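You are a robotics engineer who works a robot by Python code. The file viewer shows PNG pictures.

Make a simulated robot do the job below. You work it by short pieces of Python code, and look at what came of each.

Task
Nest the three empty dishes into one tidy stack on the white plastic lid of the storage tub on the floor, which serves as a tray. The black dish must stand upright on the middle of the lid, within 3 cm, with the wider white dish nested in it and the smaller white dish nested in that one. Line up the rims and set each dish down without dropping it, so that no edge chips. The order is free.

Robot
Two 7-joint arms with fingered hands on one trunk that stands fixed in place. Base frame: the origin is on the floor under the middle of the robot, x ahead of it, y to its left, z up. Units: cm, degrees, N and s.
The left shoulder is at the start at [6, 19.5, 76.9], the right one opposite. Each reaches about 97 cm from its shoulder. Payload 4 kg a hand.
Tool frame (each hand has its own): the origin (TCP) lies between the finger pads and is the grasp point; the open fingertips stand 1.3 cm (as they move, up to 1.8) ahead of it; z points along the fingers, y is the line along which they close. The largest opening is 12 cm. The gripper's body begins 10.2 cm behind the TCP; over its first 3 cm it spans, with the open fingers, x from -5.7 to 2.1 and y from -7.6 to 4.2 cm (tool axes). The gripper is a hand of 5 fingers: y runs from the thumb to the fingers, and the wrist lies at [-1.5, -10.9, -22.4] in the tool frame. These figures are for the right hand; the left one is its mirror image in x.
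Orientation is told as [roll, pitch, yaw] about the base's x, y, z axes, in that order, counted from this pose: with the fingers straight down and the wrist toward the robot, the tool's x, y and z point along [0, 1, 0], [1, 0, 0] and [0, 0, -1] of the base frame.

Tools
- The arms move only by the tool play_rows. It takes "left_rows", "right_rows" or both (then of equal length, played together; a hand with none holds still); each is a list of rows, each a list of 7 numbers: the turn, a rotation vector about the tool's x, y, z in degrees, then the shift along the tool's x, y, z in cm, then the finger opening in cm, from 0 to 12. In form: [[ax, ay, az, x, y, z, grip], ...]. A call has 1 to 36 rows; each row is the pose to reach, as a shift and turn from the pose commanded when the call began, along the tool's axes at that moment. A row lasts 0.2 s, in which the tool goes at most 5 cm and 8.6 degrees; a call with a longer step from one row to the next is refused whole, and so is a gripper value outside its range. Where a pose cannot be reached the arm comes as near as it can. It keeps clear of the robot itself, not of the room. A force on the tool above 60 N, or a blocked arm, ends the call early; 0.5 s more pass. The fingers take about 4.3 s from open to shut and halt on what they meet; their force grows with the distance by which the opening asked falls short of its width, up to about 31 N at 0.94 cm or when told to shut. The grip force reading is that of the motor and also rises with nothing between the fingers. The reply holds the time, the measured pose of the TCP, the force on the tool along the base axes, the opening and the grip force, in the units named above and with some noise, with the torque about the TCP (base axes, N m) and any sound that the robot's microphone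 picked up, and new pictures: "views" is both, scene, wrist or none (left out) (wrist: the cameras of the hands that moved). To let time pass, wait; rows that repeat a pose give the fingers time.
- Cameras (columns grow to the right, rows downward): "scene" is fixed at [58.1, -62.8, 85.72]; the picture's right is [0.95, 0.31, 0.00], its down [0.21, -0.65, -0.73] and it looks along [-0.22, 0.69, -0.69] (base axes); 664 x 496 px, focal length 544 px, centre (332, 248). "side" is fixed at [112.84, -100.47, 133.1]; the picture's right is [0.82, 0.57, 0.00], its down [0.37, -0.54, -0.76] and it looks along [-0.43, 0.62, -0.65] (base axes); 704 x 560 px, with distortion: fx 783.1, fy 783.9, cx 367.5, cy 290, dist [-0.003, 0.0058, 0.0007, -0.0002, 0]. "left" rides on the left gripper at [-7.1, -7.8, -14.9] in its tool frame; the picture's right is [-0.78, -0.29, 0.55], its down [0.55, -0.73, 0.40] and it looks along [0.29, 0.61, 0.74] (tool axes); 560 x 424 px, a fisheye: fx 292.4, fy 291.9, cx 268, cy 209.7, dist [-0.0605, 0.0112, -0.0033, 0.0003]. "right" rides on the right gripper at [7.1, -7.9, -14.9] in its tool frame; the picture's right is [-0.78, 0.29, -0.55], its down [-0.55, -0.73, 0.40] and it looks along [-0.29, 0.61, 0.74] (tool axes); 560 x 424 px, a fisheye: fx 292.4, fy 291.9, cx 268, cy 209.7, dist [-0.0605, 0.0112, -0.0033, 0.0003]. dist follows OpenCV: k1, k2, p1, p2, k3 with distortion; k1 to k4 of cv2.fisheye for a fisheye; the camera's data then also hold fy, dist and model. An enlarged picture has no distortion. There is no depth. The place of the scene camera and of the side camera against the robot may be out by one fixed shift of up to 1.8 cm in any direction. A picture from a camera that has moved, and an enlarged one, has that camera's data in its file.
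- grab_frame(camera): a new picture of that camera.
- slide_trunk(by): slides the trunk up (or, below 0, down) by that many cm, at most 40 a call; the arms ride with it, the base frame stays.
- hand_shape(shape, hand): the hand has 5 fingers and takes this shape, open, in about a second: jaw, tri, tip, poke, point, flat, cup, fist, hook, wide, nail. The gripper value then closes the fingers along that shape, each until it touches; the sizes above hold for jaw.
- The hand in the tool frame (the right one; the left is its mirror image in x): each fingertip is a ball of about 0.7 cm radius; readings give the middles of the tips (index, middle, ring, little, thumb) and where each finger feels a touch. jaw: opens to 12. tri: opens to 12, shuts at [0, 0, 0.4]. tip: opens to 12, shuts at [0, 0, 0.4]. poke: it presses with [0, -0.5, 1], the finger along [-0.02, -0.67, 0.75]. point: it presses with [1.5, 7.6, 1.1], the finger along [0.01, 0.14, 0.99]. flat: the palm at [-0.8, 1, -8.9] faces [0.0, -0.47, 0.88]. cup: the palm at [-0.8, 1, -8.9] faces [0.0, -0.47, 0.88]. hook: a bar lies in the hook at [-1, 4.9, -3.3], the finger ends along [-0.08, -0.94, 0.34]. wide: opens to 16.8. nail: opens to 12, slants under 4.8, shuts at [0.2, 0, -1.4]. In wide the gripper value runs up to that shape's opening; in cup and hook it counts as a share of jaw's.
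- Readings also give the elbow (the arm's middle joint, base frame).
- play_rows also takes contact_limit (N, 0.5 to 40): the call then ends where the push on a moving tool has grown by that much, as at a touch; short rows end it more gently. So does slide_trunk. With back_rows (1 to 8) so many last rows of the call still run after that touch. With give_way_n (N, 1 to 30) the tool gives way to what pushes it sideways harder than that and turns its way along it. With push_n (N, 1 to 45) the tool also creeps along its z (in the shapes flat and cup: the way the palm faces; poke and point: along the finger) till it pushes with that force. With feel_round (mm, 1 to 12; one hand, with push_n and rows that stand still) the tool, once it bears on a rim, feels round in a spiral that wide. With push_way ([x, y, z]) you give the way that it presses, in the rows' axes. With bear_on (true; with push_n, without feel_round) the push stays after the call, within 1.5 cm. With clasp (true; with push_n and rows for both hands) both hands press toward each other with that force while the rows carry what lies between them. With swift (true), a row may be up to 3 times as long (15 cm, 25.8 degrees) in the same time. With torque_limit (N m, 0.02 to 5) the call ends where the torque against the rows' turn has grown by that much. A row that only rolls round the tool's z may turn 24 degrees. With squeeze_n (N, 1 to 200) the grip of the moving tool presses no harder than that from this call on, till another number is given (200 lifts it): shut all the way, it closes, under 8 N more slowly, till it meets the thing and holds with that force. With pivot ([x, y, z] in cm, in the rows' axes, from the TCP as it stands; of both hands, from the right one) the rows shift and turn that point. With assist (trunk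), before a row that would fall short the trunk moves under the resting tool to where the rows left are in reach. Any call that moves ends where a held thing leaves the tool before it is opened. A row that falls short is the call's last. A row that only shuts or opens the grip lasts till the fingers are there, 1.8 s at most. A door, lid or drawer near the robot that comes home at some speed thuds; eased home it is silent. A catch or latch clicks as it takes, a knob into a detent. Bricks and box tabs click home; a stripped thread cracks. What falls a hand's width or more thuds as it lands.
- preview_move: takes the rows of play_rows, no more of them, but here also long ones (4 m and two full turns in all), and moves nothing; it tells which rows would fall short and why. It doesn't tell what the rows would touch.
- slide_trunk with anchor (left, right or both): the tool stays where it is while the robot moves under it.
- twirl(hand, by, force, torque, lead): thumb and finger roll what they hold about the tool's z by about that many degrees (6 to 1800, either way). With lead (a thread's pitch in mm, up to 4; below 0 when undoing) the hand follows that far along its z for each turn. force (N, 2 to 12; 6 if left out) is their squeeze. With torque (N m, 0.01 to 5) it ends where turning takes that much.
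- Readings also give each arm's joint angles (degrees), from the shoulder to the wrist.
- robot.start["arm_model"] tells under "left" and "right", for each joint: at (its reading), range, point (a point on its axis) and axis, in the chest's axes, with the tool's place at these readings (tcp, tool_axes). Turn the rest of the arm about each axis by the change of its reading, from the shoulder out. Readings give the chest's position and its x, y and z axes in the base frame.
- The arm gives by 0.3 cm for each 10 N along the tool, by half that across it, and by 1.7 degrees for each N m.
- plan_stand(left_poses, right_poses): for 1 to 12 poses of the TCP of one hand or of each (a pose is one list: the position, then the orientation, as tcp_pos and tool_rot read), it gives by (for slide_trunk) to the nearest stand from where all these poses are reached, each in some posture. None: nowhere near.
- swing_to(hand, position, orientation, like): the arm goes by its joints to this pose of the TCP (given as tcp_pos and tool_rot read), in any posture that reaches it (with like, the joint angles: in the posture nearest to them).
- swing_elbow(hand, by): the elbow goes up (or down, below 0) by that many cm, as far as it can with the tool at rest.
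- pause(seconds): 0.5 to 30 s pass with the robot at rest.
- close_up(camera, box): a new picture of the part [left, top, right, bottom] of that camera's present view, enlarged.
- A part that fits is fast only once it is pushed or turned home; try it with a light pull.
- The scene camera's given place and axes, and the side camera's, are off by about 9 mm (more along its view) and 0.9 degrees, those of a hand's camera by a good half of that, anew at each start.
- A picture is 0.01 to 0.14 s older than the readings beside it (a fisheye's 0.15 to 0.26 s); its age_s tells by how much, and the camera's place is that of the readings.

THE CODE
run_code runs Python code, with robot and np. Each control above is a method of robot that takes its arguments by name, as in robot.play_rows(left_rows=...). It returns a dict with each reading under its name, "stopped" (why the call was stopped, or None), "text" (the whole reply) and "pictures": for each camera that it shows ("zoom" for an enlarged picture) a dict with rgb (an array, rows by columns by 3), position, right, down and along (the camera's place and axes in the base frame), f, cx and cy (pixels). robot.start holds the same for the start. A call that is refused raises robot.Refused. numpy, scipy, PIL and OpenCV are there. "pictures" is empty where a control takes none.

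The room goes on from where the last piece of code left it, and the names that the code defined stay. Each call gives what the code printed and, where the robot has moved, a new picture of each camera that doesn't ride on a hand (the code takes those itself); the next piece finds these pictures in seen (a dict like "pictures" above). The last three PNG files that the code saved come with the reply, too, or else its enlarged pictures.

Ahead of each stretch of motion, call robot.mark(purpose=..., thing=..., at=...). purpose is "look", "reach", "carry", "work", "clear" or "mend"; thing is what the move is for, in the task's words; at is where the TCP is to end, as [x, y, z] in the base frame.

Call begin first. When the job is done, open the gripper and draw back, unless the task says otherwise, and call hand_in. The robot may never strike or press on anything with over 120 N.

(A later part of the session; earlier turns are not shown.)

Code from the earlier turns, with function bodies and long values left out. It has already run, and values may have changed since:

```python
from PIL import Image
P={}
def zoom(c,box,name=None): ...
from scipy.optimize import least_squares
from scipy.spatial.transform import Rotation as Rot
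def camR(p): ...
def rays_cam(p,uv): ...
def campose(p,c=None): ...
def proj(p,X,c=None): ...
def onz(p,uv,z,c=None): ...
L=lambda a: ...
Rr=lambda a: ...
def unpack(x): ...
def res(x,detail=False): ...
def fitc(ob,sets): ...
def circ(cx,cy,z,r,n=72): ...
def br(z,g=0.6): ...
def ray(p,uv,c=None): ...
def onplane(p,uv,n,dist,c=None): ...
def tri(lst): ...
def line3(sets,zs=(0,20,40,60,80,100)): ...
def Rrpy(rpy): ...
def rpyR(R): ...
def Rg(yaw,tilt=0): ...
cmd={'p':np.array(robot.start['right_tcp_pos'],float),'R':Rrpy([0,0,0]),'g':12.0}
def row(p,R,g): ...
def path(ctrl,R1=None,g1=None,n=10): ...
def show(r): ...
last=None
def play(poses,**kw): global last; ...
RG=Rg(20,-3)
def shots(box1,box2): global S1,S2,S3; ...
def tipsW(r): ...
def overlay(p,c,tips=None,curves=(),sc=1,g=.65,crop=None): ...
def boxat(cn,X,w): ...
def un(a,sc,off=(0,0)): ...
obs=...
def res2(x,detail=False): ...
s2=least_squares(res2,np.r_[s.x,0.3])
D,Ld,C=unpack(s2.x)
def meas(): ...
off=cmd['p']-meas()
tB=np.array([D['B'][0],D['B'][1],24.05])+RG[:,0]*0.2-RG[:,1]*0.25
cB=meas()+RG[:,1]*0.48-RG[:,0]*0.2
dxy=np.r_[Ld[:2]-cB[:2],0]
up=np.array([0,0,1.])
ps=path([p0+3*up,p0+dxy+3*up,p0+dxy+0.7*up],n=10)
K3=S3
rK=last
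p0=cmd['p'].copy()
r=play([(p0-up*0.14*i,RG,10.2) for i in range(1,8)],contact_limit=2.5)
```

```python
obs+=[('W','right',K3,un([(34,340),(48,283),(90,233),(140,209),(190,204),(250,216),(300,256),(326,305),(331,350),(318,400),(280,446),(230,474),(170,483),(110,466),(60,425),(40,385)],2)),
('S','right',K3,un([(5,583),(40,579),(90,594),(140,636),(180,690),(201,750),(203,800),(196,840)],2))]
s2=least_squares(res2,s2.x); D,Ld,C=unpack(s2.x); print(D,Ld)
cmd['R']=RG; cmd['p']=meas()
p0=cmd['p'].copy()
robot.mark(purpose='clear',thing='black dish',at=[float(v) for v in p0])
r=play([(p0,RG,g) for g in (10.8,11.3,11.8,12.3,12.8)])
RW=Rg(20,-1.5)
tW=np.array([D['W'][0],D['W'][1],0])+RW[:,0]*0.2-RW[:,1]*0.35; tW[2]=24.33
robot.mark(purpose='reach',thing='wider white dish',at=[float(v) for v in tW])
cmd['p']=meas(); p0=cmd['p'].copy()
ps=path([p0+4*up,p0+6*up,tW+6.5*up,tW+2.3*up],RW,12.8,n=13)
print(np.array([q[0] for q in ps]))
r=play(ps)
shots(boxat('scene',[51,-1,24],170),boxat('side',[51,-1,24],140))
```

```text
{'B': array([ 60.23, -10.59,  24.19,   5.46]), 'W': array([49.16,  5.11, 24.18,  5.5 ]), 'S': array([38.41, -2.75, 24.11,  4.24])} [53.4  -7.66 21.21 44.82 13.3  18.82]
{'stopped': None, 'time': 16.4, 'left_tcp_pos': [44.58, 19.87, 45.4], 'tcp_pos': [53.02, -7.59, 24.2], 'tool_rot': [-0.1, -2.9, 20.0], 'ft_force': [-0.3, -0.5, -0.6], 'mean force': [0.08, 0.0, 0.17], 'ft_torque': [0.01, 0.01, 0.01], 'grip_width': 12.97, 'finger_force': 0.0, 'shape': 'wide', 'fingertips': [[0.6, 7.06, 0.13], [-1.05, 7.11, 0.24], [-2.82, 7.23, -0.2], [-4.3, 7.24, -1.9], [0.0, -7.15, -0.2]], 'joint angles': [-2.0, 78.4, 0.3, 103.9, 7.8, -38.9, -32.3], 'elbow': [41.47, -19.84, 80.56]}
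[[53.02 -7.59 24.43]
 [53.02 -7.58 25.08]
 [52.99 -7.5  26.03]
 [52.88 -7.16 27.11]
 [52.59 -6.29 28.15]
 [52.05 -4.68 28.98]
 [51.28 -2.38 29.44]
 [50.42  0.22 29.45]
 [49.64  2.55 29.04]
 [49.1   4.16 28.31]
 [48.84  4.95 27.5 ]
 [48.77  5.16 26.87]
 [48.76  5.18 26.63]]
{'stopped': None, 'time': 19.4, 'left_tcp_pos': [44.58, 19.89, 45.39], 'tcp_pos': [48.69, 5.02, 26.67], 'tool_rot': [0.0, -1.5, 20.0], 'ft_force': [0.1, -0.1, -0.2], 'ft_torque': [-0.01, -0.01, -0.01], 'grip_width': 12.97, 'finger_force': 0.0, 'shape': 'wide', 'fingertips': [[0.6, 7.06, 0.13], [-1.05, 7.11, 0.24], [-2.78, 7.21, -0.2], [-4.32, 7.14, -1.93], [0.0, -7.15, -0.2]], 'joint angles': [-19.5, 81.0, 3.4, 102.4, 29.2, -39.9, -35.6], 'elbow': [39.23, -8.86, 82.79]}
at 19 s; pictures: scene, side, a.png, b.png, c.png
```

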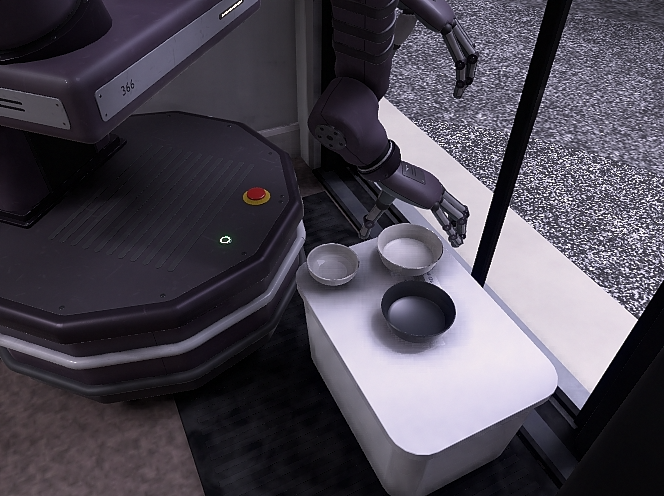

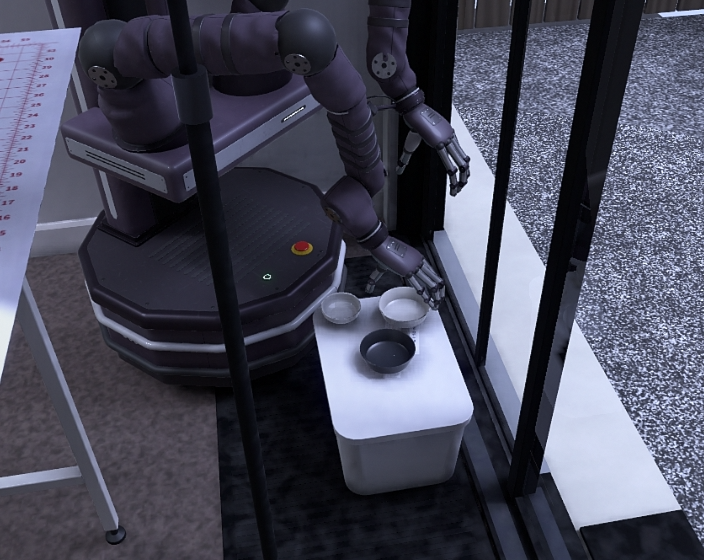

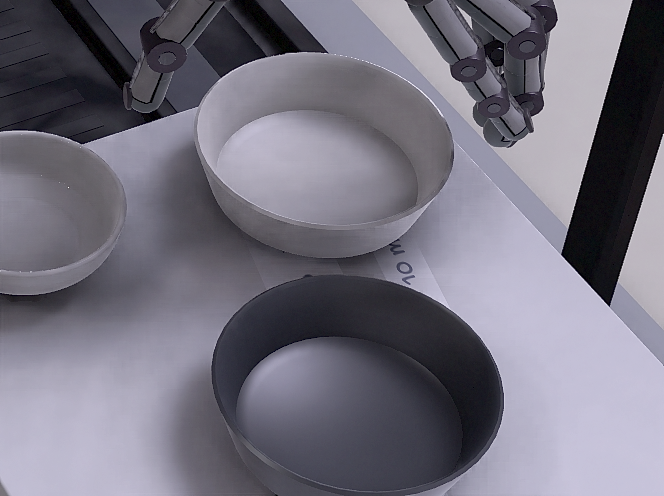

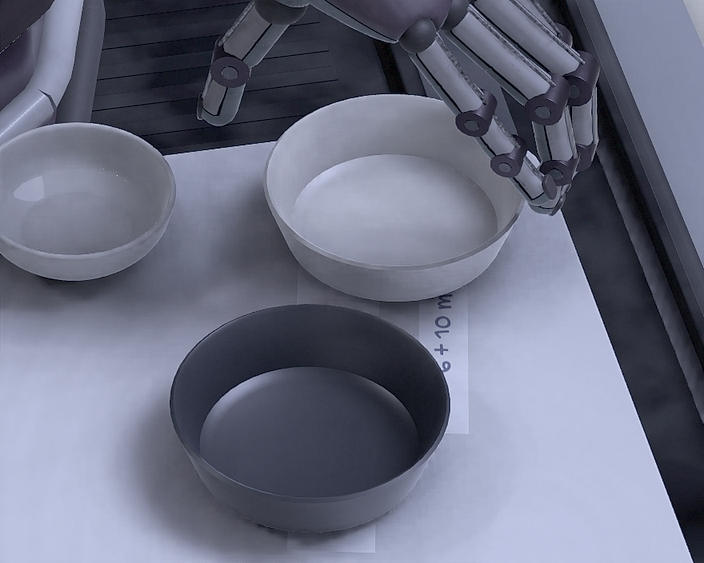

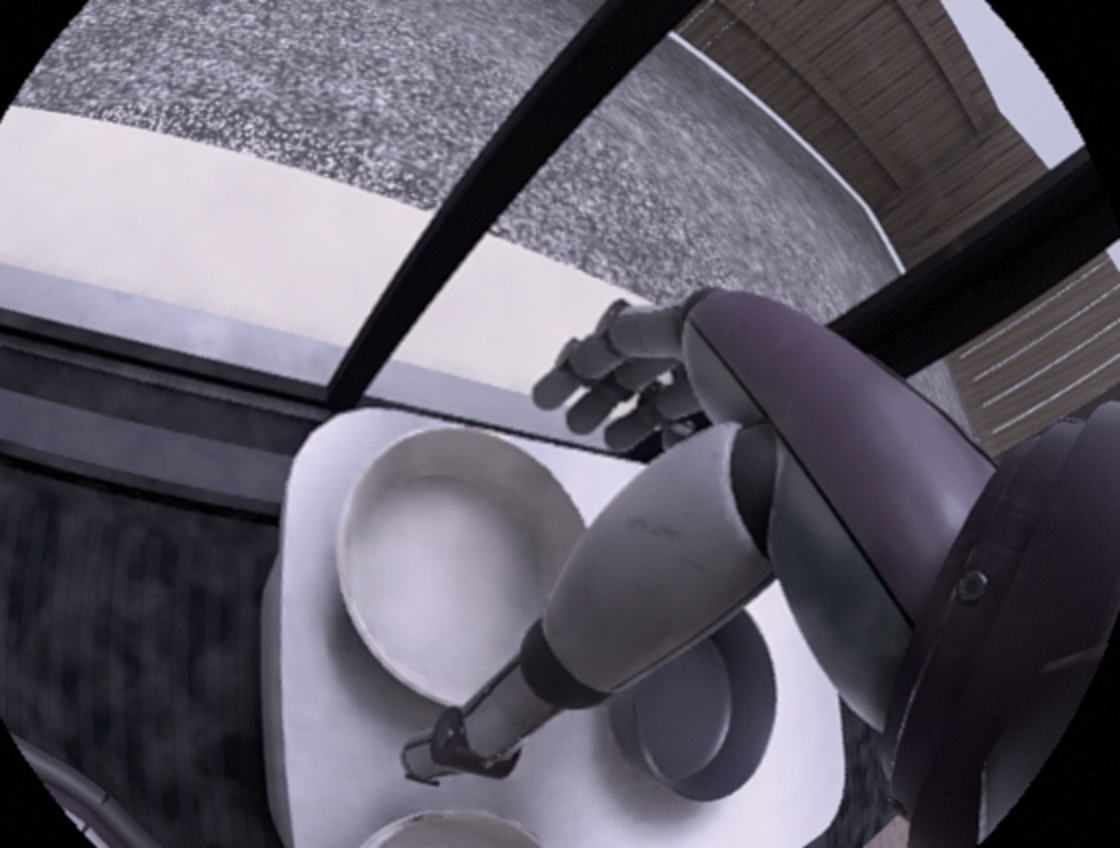

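```python
from scipy.ndimage import map_coordinates, gaussian_filter
def circ3(x,n=90):
    t=np.linspace(0,2*np.pi,n,endpoint=False); X=np.c_[x[3]*np.cos(t),x[3]*np.sin(t),np.zeros(n)]
    if len(x)>4: X=X@Rot.from_rotvec(np.radians([x[4],x[5],0])).as_matrix().T
    return X+np.array(x[:3])
def fitrim(sets,x0,fixr=None,tilt=False,verbose=True):
    def full(x):
        x=list(x)
        if fixr: x.insert(3,fixr)
        if not tilt: x+= [0,0]
        return np.array(x)
    def f(x):
        x=full(x); n=Rot.from_rotvec(np.radians([x[4],x[5],0])).apply([0,0,1]); out=[]
        for cn,p,pts in sets:
            X=onplane(p,pts,n,n@x[:3],C[cn]); out.append(np.linalg.norm(X-x[:3],axis=1)-x[3])
        return np.concatenate(out)
    xi=list(x0[:3])+([] if fixr else [x0[3]])+([0,0] if tilt else [])
    s=least_squares(f,xi,loss='soft_l1',f_scale=.05)
    if verbose: print(full(s.x),'rms',s.fun.std().round(3))
    return full(s.x)
M1,M2,M3=S1,S2,S3; rM=last
Bs=[('scene',M1,[(211,368),(222,330),(255,297),(300,278),(345,274),(400,283),(450,310),(487,349),(504,398),(495,442),(465,475),(430,493),(320,490),(270,464),(230,422)]),
('side',M2,[(170,400),(180,362),(212,330),(260,309),(310,304),(365,313),(412,338),(442,372),(451,407),(438,448),(400,483),(350,499),(305,502),(250,491),(200,461),(178,431)])]
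Ws=[('scene',M1,[(194,128),(203,98),(232,71),(275,55),(315,52),(365,60),(412,83),(443,117),(454,155),(445,188),(415,214),(375,227),(335,229),(285,221),(235,196),(205,163)]),
('side',M2,[(263,180),(273,146),(305,116),(350,98),(395,94),(435,98),(275,218),(310,250),(360,267),(400,270),(450,262),(495,241),(518,215)])]
Wr=[('right',M3,un([(337,550),(343,505),(367,465),(405,437),(450,427),(500,437),(545,467),(578,510),(345,600),(370,648),(410,687),(440,703)],2))]
Br=[('right',M3,un([(752,615),(771,655),(777,700),(768,750),(740,787),(700,801),(660,786),(625,750)],2))]
Bk=[('right',K3,un([(361,530),(368,482),(392,440),(430,409),(475,399),(520,405),(565,432),(600,465),(370,585),(395,635),(430,675),(545,713),(580,702),(605,680)],2))]
print('B'); fitrim(Bs,[53.4,-7.6,24.2,5.47]); Bn=fitrim(Bs+Br,[53.4,-7.6,24.2,5.47]); fitrim(Bs+Br,[53.4,-7.6,24.2,5.47],tilt=True)
print('W'); fitrim(Ws,D['W']); Wn=fitrim(Ws+Wr,D['W']); fitrim(Ws+Wr,D['W'],tilt=True); fitrim(Wr,D['W'],fixr=5.47)
print('Bk'); fitrim(Bk,[53.4,-7.6,25,5.47],fixr=5.47); print(rK['right_tcp_pos'])
cv=[circ3(Bn),circ3(Wn)]; T=tipsW(last)
overlay(M1,C['scene'],T,cv,1.5).save('a.png');overlay(M2,C['side'],T,cv,1.5).save('b.png');overlay(M3,C['right'],T,cv,4,crop=(150,160,400,410)).save('c.png')
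```

```text
B
[53.42 -7.79 24.32  5.5   0.    0.  ] rms 0.063
[53.29 -7.48 23.96  5.52  0.    0.  ] rms 0.149
[53.29 -7.41 23.91  5.57 -1.24  0.48] rms 0.13
W
[49.2   4.99 24.33  5.5   0.    0.  ] rms 0.041
[49.11  5.17 24.14  5.5   0.    0.  ] rms 0.084
[49.08  5.21 24.09  5.46  0.5   0.7 ] rms 0.069
[49.15  5.16 23.85  5.47  0.    0.  ] rms 0.018
Bk
[53.38 -7.63 24.74  5.47  0.    0.  ] rms 0.043
[53.04, -7.72, 24.82]
at 19 s; pictures: a.png, b.png, c.png
```

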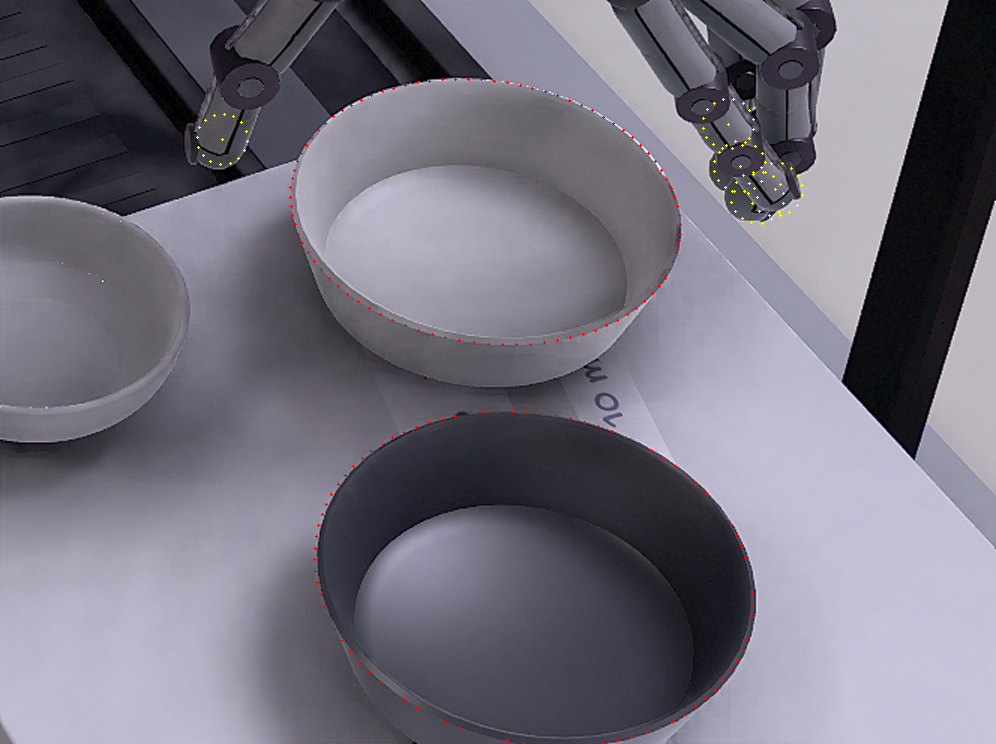

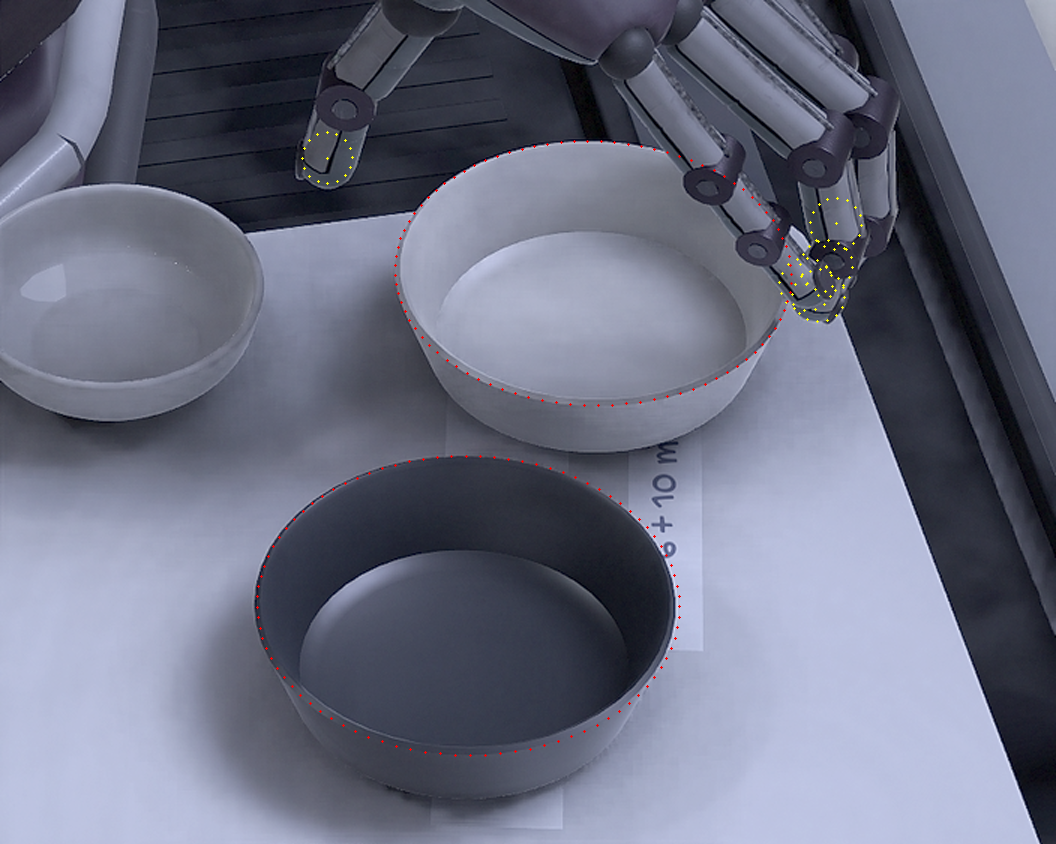

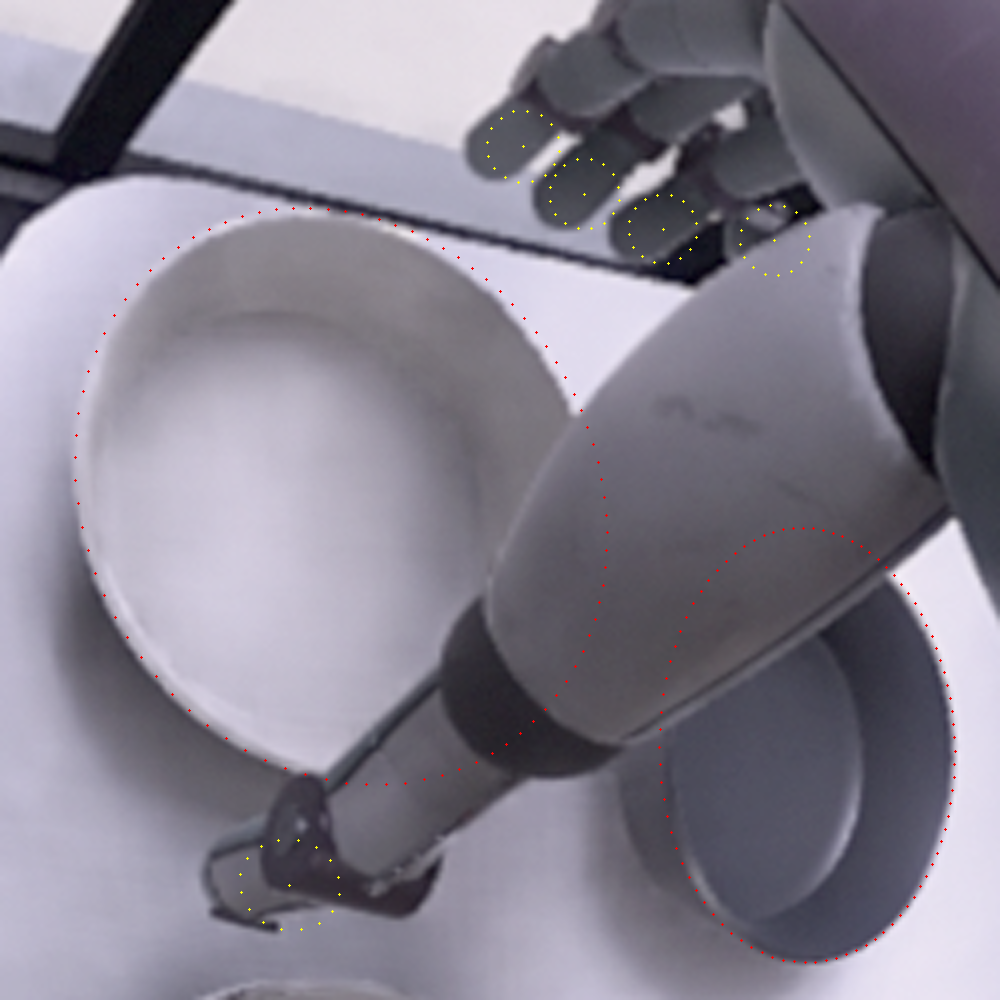

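```python
M3b=robot.grab_frame(camera='right')['pictures']['right']; M4=robot.grab_frame(camera='left')['pictures']['left']
print(M3['position'],M3b['position'])
Bfix=fitrim(Bs,[53.4,-7.6,24.2,5.47]); Wfix=fitrim(Ws,D['W'])
tW=np.array([49.2,5.03,0])+RW[:,0]*0.2-RW[:,1]*0.3; tW[2]=24.27
robot.mark(purpose='reach',thing='wider white dish',at=[float(v) for v in tW])
cmd['p']=meas()
r=play(path([tW],RW,12.8,n=5),contact_limit=4)
if r['stopped'] is None:
    r=play([(cmd['p'],RW,g) for g in (12.3,11.8,11.4,11.0,10.6,10.2,10.2,10.2)],squeeze_n=12)
def touchW(r):
    R=Rrpy(r['right_tool_rot']); return [None if t is None else np.array(r['right_tcp_pos'])+R@np.array(t) for t in r.get('right_touch',[])]
print(touchW(r)); print(tipsW(r))
shots(boxat('scene',[49.2,5,24],130),boxat('side',[49.2,5,24],104))
```

```text
[38.38  9.01 41.28] [38.38  9.01 41.28]
[53.42 -7.79 24.32  5.5   0.    0.  ] rms 0.063
[49.2   4.99 24.33  5.5   0.    0.  ] rms 0.041
{'stopped': None, 'time': 21.0, 'left_tcp_pos': [44.58, 19.89, 45.4], 'tcp_pos': [48.83, 5.12, 24.16], 'tool_rot': [0.0, -1.5, 20.0], 'ft_force': [-0.8, 0.8, 0.2], 'ft_torque': [-0.02, -0.04, -0.02], 'grip_width': 12.97, 'finger_force': 0.2, 'shape': 'wide', 'fingertips': [[0.6, 7.06, 0.13], [-1.05, 7.11, 0.24], [-2.78, 7.21, -0.2], [-4.32, 7.14, -1.93], [0.0, -7.15, -0.2]], 'joint angles': [-18.6, 84.9, 3.0, 98.8, 27.6, -40.0, -35.2], 'elbow': [39.2, -8.64, 80.38]}
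{'stopped': None, 'time': 23.8, 'left_tcp_pos': [44.58, 19.89, 45.39], 'tcp_pos': [48.85, 5.12, 24.15], 'tool_rot': [0.0, -1.5, 20.0], 'ft_force': [0.0, 0.6, 0.2], 'mean force': [0.05, -0.04, 0.08], 'ft_torque': [0.0, 0.02, 0.02], 'grip_width': 10.62, 'finger_force': 11.8, 'shape': 'wide', 'fingertips': [[0.6, 5.99, 0.48], [-1.05, 6.16, 0.53], [-2.71, 5.85, 0.01], [-4.32, 5.9, -1.53], [-0.04, -5.69, 0.52]], 'touch': [[0.5, 5.64, -0.13], [-0.94, 5.61, 0.28], [-2.6, 5.43, -0.08], None, [-0.03, -5.0, -0.43]], 'joint angles': [-18.6, 84.9, 3.0, 98.8, 27.6, -40.0, -35.2], 'elbow': [39.2, -8.64, 80.38]}
[array([53.97,  7.52, 24.43]), array([54.45,  6.16, 24.02]), array([54.84,  4.53, 24.37]), None, array([44.15,  3.38, 24.45])]
[[54.28  7.74 23.83]
 [55.01  6.24 23.78]
 [55.27  4.57 24.29]
 [55.83  3.06 25.83]
 [43.53  3.14 23.48]]
at 24 s; pictures: scene, side, a.png, b.png, c.png
```

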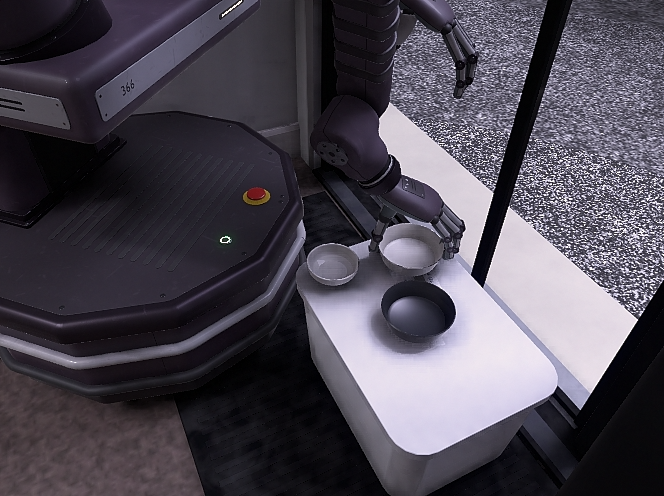

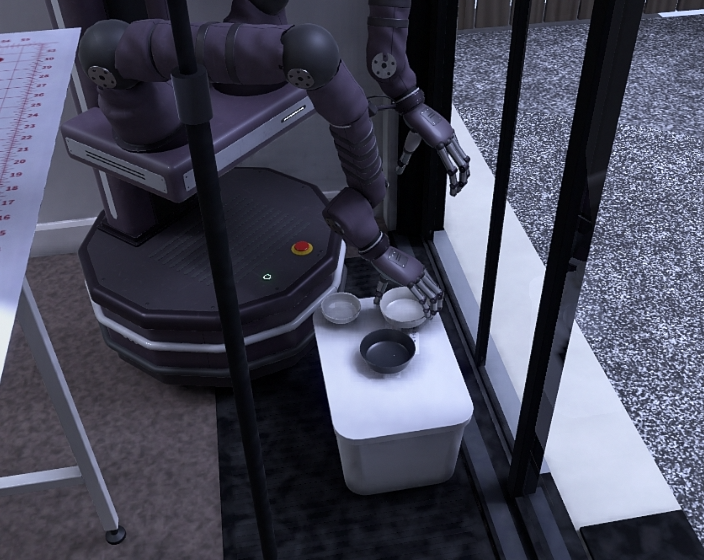

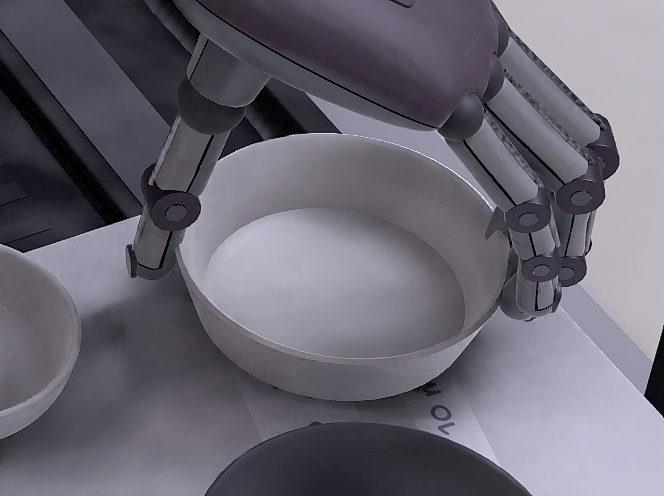

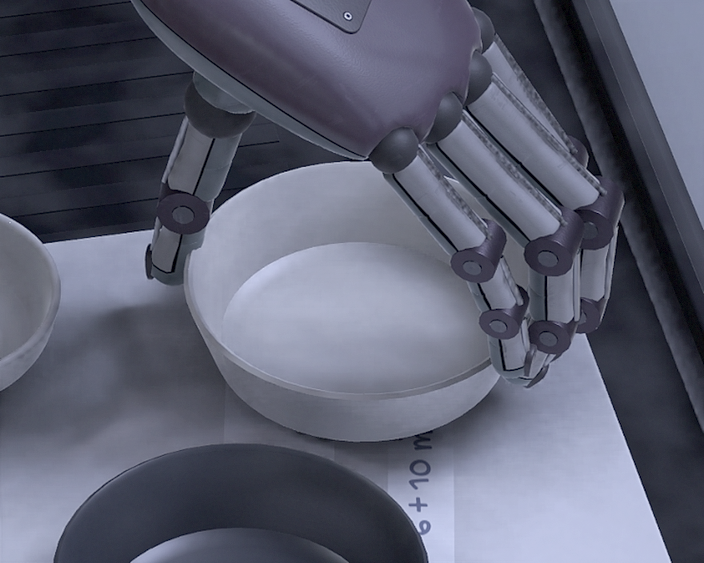

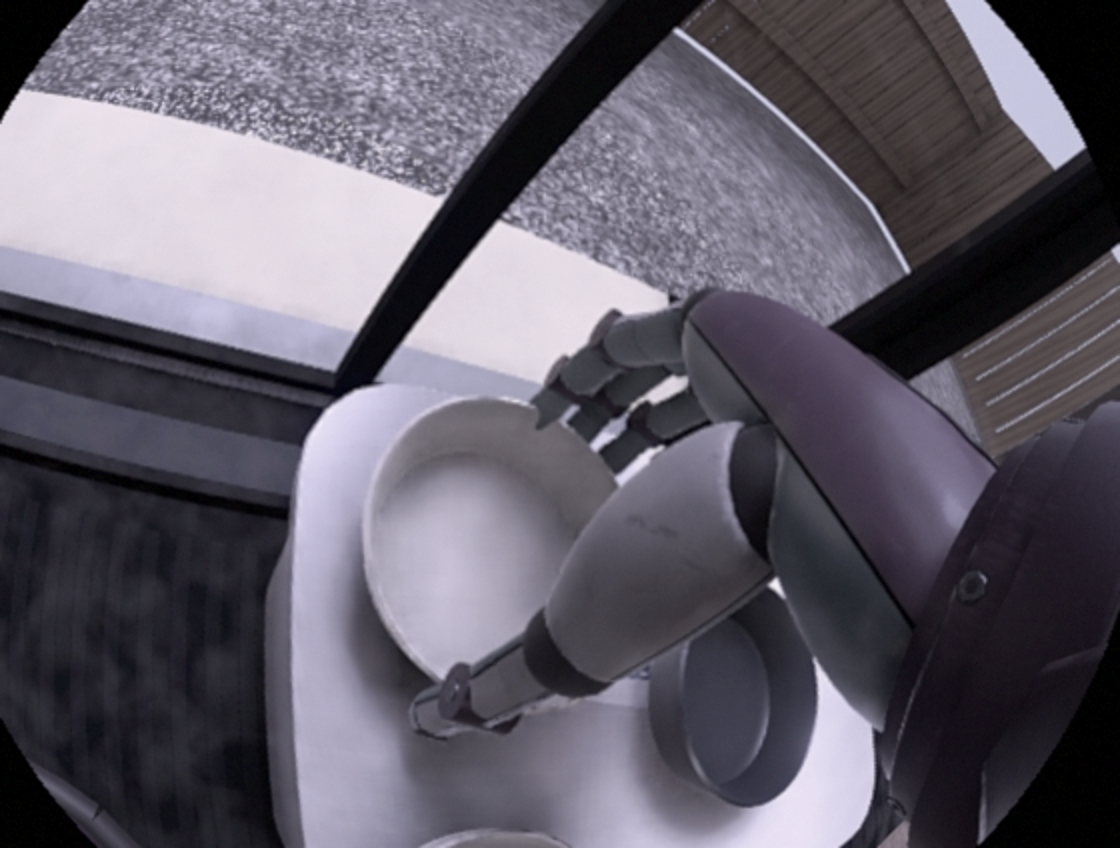

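```python
G1,G2,G3=S1,S2,S3; rG=last
Wg=fitrim([('scene',G1,[(177,250),(225,155),(270,138),(320,133),(380,140),(440,164),(485,200),(190,285),(230,325),(290,355),(360,365),(420,357),(470,332),(497,303)]),
('side',G2,[(183,280),(215,207),(270,174),(330,162),(440,179),(195,320),(235,365),(290,391),(355,399),(420,390),(480,361)])],D['W'])
z=zoom('scene',boxat('scene',[53.5,7,24],60)); Image.fromarray(br(z)).save('a.png')
z=zoom('right',[240,180,320,250]); Image.fromarray(br(z)).save('b.png')
```

```text
[49.33  4.89 24.45  5.48  0.    0.  ] rms 0.074
at 24 s; pictures: a.png, b.png
```

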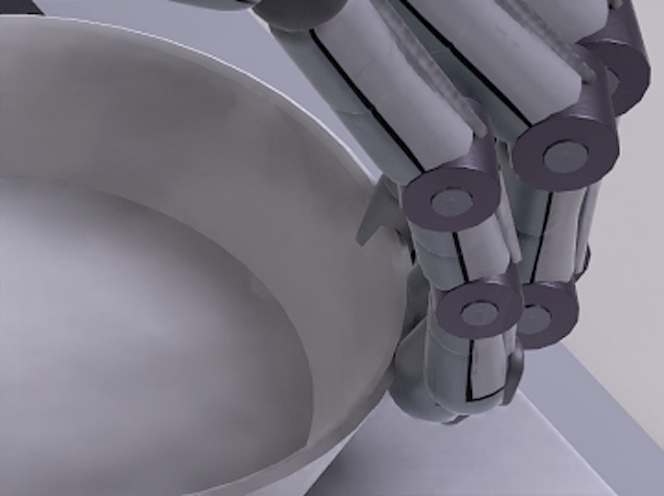

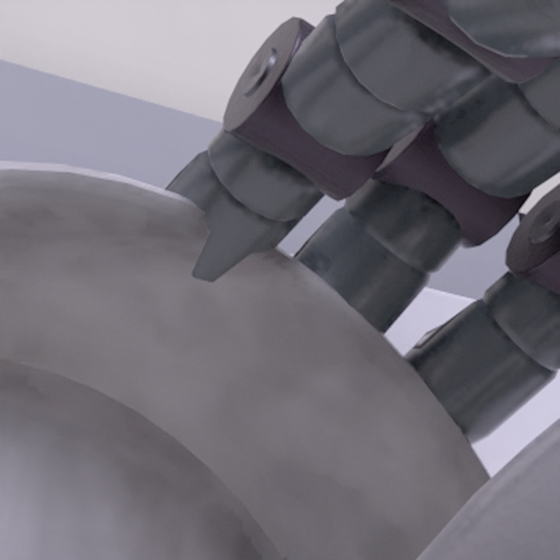

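```python
cmd['p']=meas(); p0=cmd['p'].copy(); zW=p0[2]
tN=np.array([53.05,-7.62,zW])
robot.mark(purpose='carry',thing='wider white dish',at=[53.05,-7.62,float(zW+0.7)])
ps=path([p0+5*up,p0+6.5*up,tN+6.5*up,tN+3.3*up],n=15)
print(np.array([q[0]-[0,0,zW] for q in ps]))
r=play(ps)
shots(boxat('scene',[53.4,-7.7,25],130),boxat('side',[53.4,-7.7,25],104))
S4=robot.grab_frame(camera='left')['pictures']['left']
```

```text
[[48.85  5.12  0.22]
 [48.85  5.12  0.83]
 [48.86  5.08  1.72]
 [48.92  4.92  2.77]
 [49.06  4.47  3.8 ]
 [49.36  3.56  4.68]
 [49.85  2.08  5.31]
 [50.51  0.09  5.64]
 [51.25 -2.15  5.66]
 [51.95 -4.29  5.39]
 [52.5  -5.96  4.92]
 [52.85 -7.01  4.35]
 [53.01 -7.49  3.82]
 [53.05 -7.61  3.44]
 [53.05 -7.62  3.3 ]]
{'stopped': None, 'time': 27.3, 'left_tcp_pos': [44.59, 19.87, 45.4], 'tcp_pos': [52.98, -7.4, 27.28], 'tool_rot': [0.0, -1.5, 20.0], 'ft_force': [-0.5, 0.0, 0.1], 'ft_torque': [0.01, 0.01, 0.01], 'grip_width': 10.65, 'finger_force': 11.8, 'shape': 'wide', 'fingertips': [[0.6, 5.99, 0.48], [-1.05, 6.16, 0.53], [-2.71, 5.85, 0.01], [-4.32, 5.9, -1.53], [-0.04, -5.69, 0.52]], 'touch': [[0.5, 5.76, -0.2], [-1.03, 5.57, 0.29], [-2.59, 5.42, -0.19], None, [-0.13, -5.01, -0.33]], 'joint angles': [-4.4, 73.3, 0.0, 107.0, 11.6, -35.6, -33.3], 'elbow': [40.52, -19.12, 83.95]}
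at 27 s; pictures: scene, side, a.png, b.png, c.png
```

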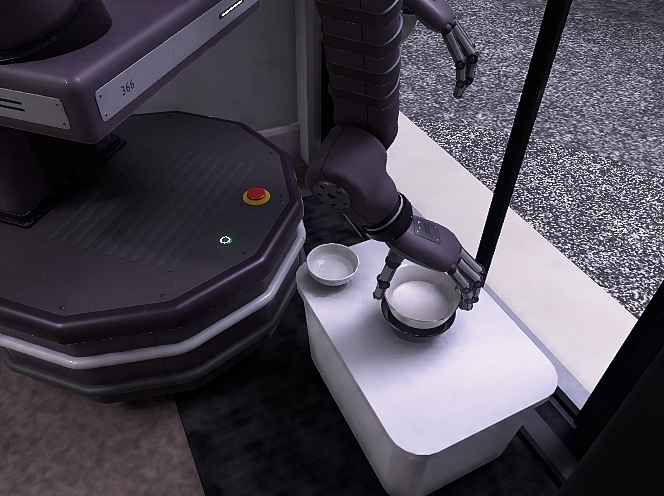

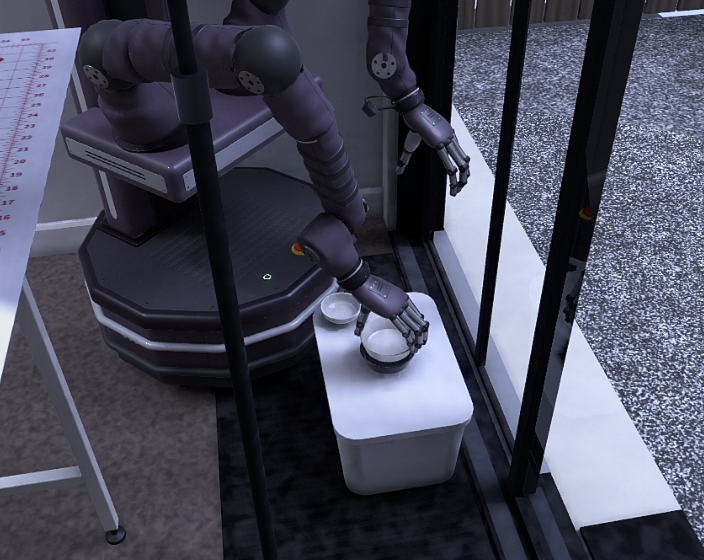

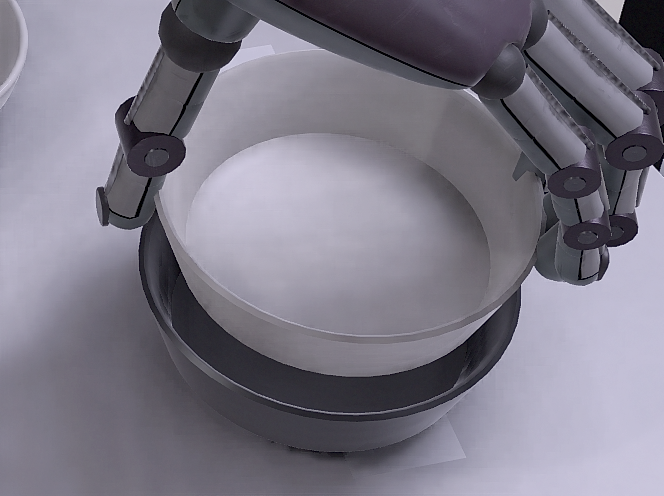

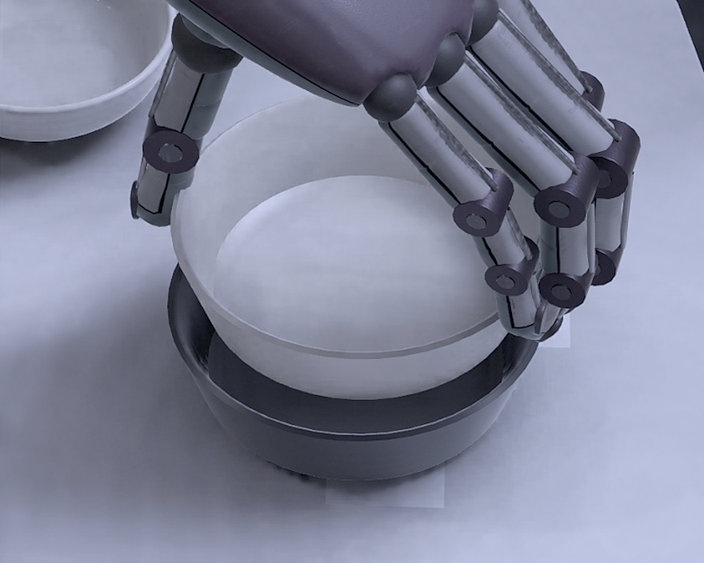

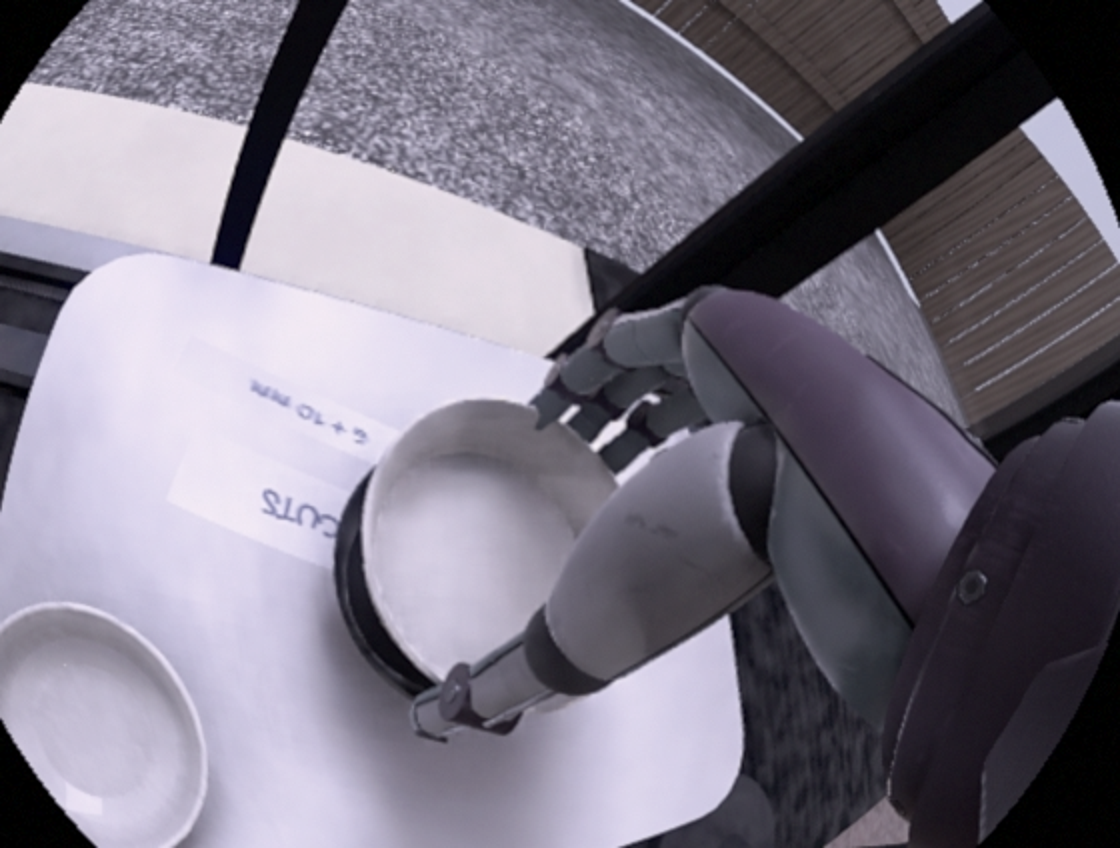

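```python
N1,N2,N3=S1,S2,S3
Wh=[('scene',N1,[(155,195),(165,235),(200,280),(260,319),(330,340),(385,344),(450,331),(505,299),(535,262),(230,68),(280,52),(315,49),(500,118)]),
('side',N2,[(170,225),(180,268),(220,316),(280,347),(355,359),(420,351),(480,327),(210,147),(260,112),(305,98)])]
Whr=[('right',N3,un([(362,530),(369,482),(392,440),(430,409),(475,398),(520,403),(565,427),(600,458),(371,585),(396,635),(430,672)],2))]
Bh=[('scene',N1,[(138,260),(143,228),(148,305),(185,357),(250,402),(310,418),(360,421),(420,411),(475,381),(510,340),(521,295)]),
('side',N2,[(167,308),(173,275),(178,350),(215,397),(280,430),(350,440),(420,431),(480,405),(520,372),(537,342)])]
Bhr=[('right',N3,un([(370,472),(346,505),(334,560),(342,612),(368,657),(405,693)],2))]
a=fitrim(Wh,[53.4,-7.6,27.4,5.47],fixr=5.48); b=fitrim(Bh,[53.4,-7.6,24.3,5.47],fixr=5.48); print(a-b)
a=fitrim(Wh+Whr,[53.4,-7.6,27.4,5.47],fixr=5.48); b=fitrim(Bh+Bhr,[53.4,-7.6,24.3,5.47],fixr=5.48); print(a-b)
def fitxy(st,z,r):
    cn,p,pts=st; X=onz(p,pts,z,C[cn])[:,:2]; s=least_squares(lambda c:np.linalg.norm(X-c,axis=1)-r,[53.4,-7.6] if np.linalg.norm(X.mean(0)-[53.4,-7.6])<7 else X.mean(0)); return s.x
dz=meas()[2]-zW
for w,b_ in zip(Wh+Whr,Bh+Bhr): print(w[0],fitxy(w,24.35+dz,5.48)-fitxy(b_,24.35,5.48))
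print(dz, N3['position']-RW@np.array([7.1,-7.9,-14.9]), G3['position']-RW@np.array([7.1,-7.9,-14.9]))
```

```text
[53.46 -7.66 27.53  5.48  0.    0.  ] rms 0.069
[53.37 -7.82 24.31  5.48  0.    0.  ] rms 0.036
[0.08 0.16 3.21 0.   0.   0.  ]
[53.46 -7.6  27.48  5.48  0.    0.  ] rms 0.072
[53.36 -7.77 24.26  5.48  0.    0.  ] rms 0.045
[0.1  0.16 3.22 0.   0.   0.  ]
scene [0.07 0.29]
side [0.05 0.19]
right [0.1  0.11]
3.1300000000000026 [53.09 -7.46 27.36] [48.89  5.14 24.03]
at 27 s; pictures: none, as the robot has not moved
```

```python
cmd['p']=meas(); p0=cmd['p'].copy()
RN=Rg(20,-3.3)
p1=np.array([p0[0]-0.09,p0[1]-0.19,zW+1.6])
def lin(p1,R1,n,g=None,p0=None,Ra=None):
    p0=cmd['p'] if p0 is None else p0; Ra=cmd['R'] if Ra is None else Ra; g=cmd['g'] if g is None else g
    rv=Rot.from_matrix(Ra.T@R1).as_rotvec()
    return [(p0+(p1-p0)*i/n,Ra@Rot.from_rotvec(rv*i/n).as_matrix(),g) for i in range(1,n+1)]
ps=lin(p1,RN,5)+[(p1-up*0.13*i,RN,10.2) for i in range(1,11)]
r=play(ps,contact_limit=3.5)
print(meas()[2]-zW, touchW(r))
shots(boxat('scene',[53.4,-7.7,24.5],120),boxat('side',[53.4,-7.7,24.5],104))
```

```text
{'stopped': "stopped in row 13 (right hand): the force on the tool changed by as much as was asked; the commanded pose now lies on the row's line, as far along as the tool got", 'time': 30.3, 'left_tcp_pos': [44.59, 19.87, 45.39], 'tcp_pos': [52.98, -7.79, 25.22], 'tool_rot': [0.1, -3.1, 20.0], 'ft_force': [0.4, 0.3, 0.2], 'ft_torque': [0.01, -0.01, 0.0], 'grip_width': 10.38, 'finger_force': 12.4, 'shape': 'wide', 'fingertips': [[0.59, 5.95, 0.49], [-1.16, 6.01, 0.5], [-2.71, 5.85, 0.01], [-4.28, 5.77, -1.47], [0.08, -5.57, 0.39]], 'touch': [[0.43, 5.57, -0.15], [-1.02, 5.51, 0.31], [-2.64, 5.38, -0.14], None, [-0.1, -4.98, -0.48]], 'joint angles': [-1.9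, 76.6, 0.6, 105.4, 8.1, -38.7, -32.5], 'elbow': [41.12, -19.66, 81.42]}
1.0700000000000003 [array([58.05, -5.49, 25.67]), array([58.51, -6.86, 25.21]), array([58.92, -8.44, 25.65]), None, array([48.32, -9.59, 25.43])]
at 30 s; pictures: scene, side, a.png, b.png, c.png
```

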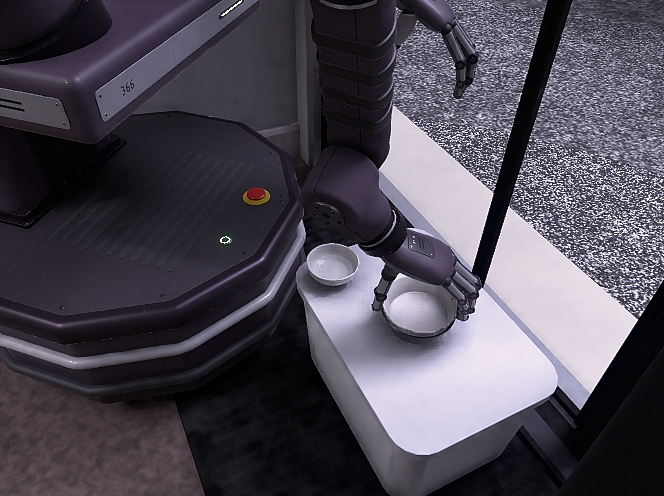

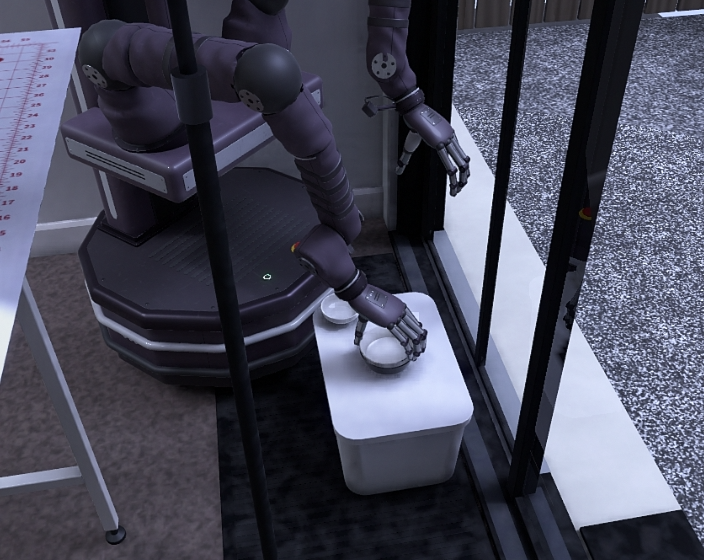

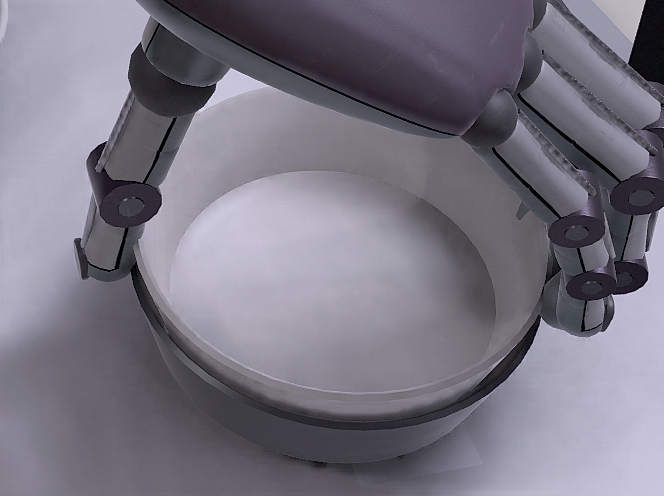

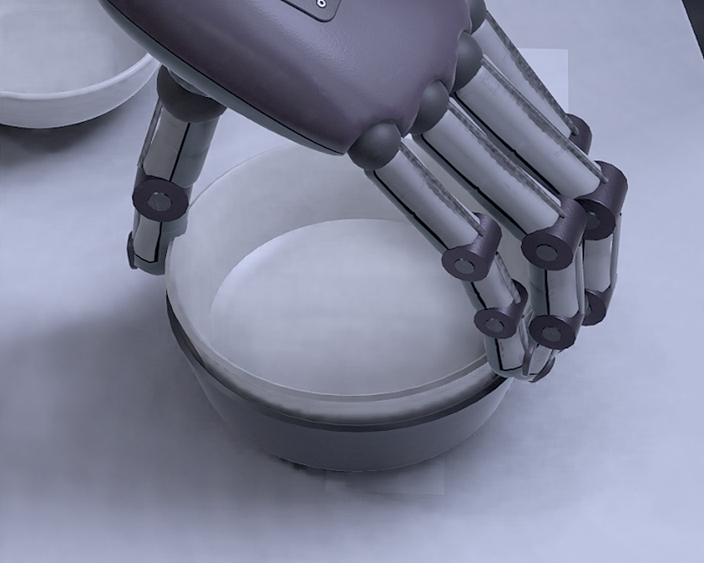

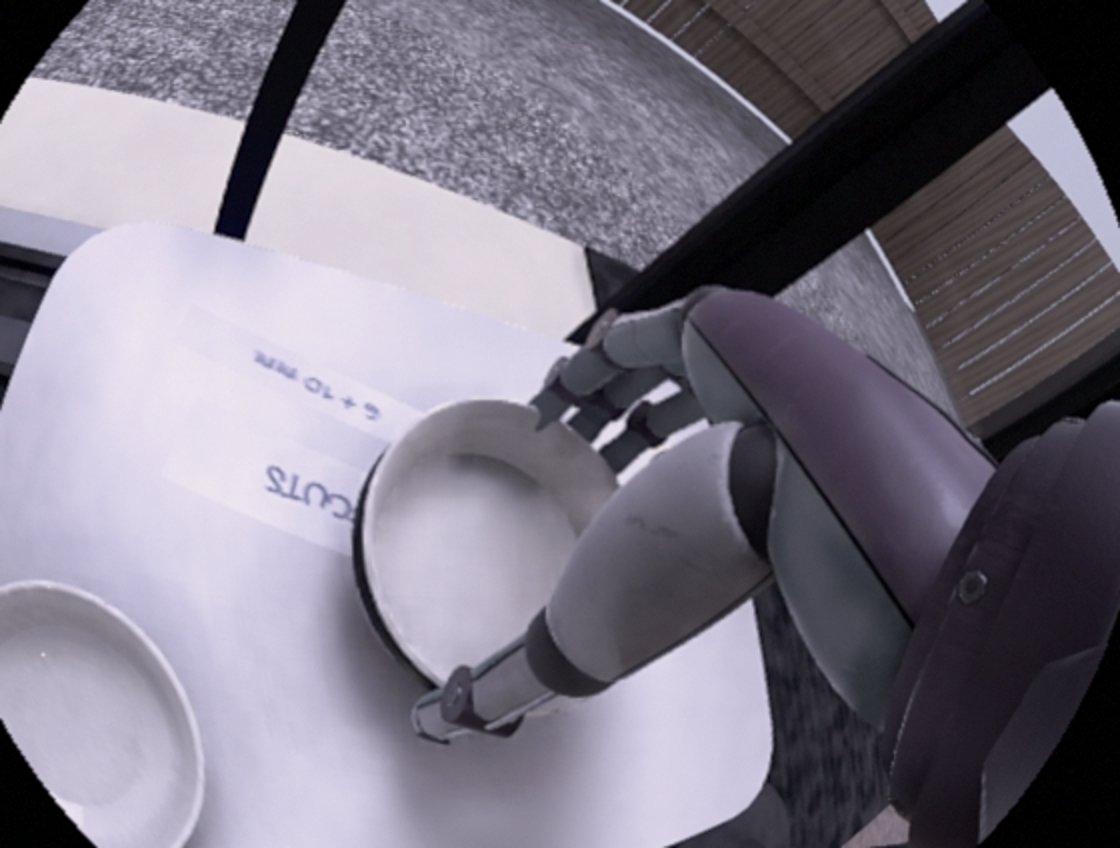

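```python
cmd['R']=RN; cmd['p']=meas(); p0=cmd['p'].copy()
r=play([(p0-up*d,RN,10.2) for d in (0.08,0.16,0.22,0.22,0.22)])
print(meas()[2]-zW, touchW(r))
shots(boxat('scene',[53.4,-7.7,24.5],120),boxat('side',[53.4,-7.7,24.5],104))
u=proj(P['left'],[[53.4,-7.7,24.5]],C['left'])[0]
z=zoom('left',[int(u[0]-50),int(u[1]-45),int(u[0]+50),int(u[1]+45)]); Image.fromarray(br(z)).resize((900,900),Image.BICUBIC).save('c.png')
```

```text
{'stopped': None, 'time': 31.9, 'left_tcp_pos': [44.58, 19.87, 45.4], 'tcp_pos': [52.93, -7.77, 25.19], 'tool_rot': [0.1, -3.1, 20.0], 'ft_force': [-0.6, 1.2, 2.9], 'mean force': [-0.05, 0.16, 2.65], 'ft_torque': [-0.01, 0.02, -0.02], 'grip_width': 10.48, 'finger_force': 9.4, 'shape': 'wide', 'fingertips': [[0.59, 5.95, 0.49], [-1.16, 6.01, 0.5], [-2.79, 5.77, 0.01], [-4.28, 5.77, -1.47], [0.0, -5.73, 0.48]], 'touch': [[0.48, 5.51, -0.11], [-0.98, 5.5, 0.34], [-2.62, 5.36, -0.19], None, [-0.07, -5.06, -0.48]], 'joint angles': [-1.8, 76.7, 0.7, 105.5, 8.0, -38.9, -32.5], 'elbow': [41.12, -19.66, 81.42]}
1.0400000000000027 [array([57.93, -5.44, 25.6 ]), array([58.44, -6.81, 25.15]), array([58.85, -8.41, 25.67]), None, array([48.18, -9.57, 25.4 ])]
at 32 s; pictures: scene, side, a.png, b.png, c.png
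```

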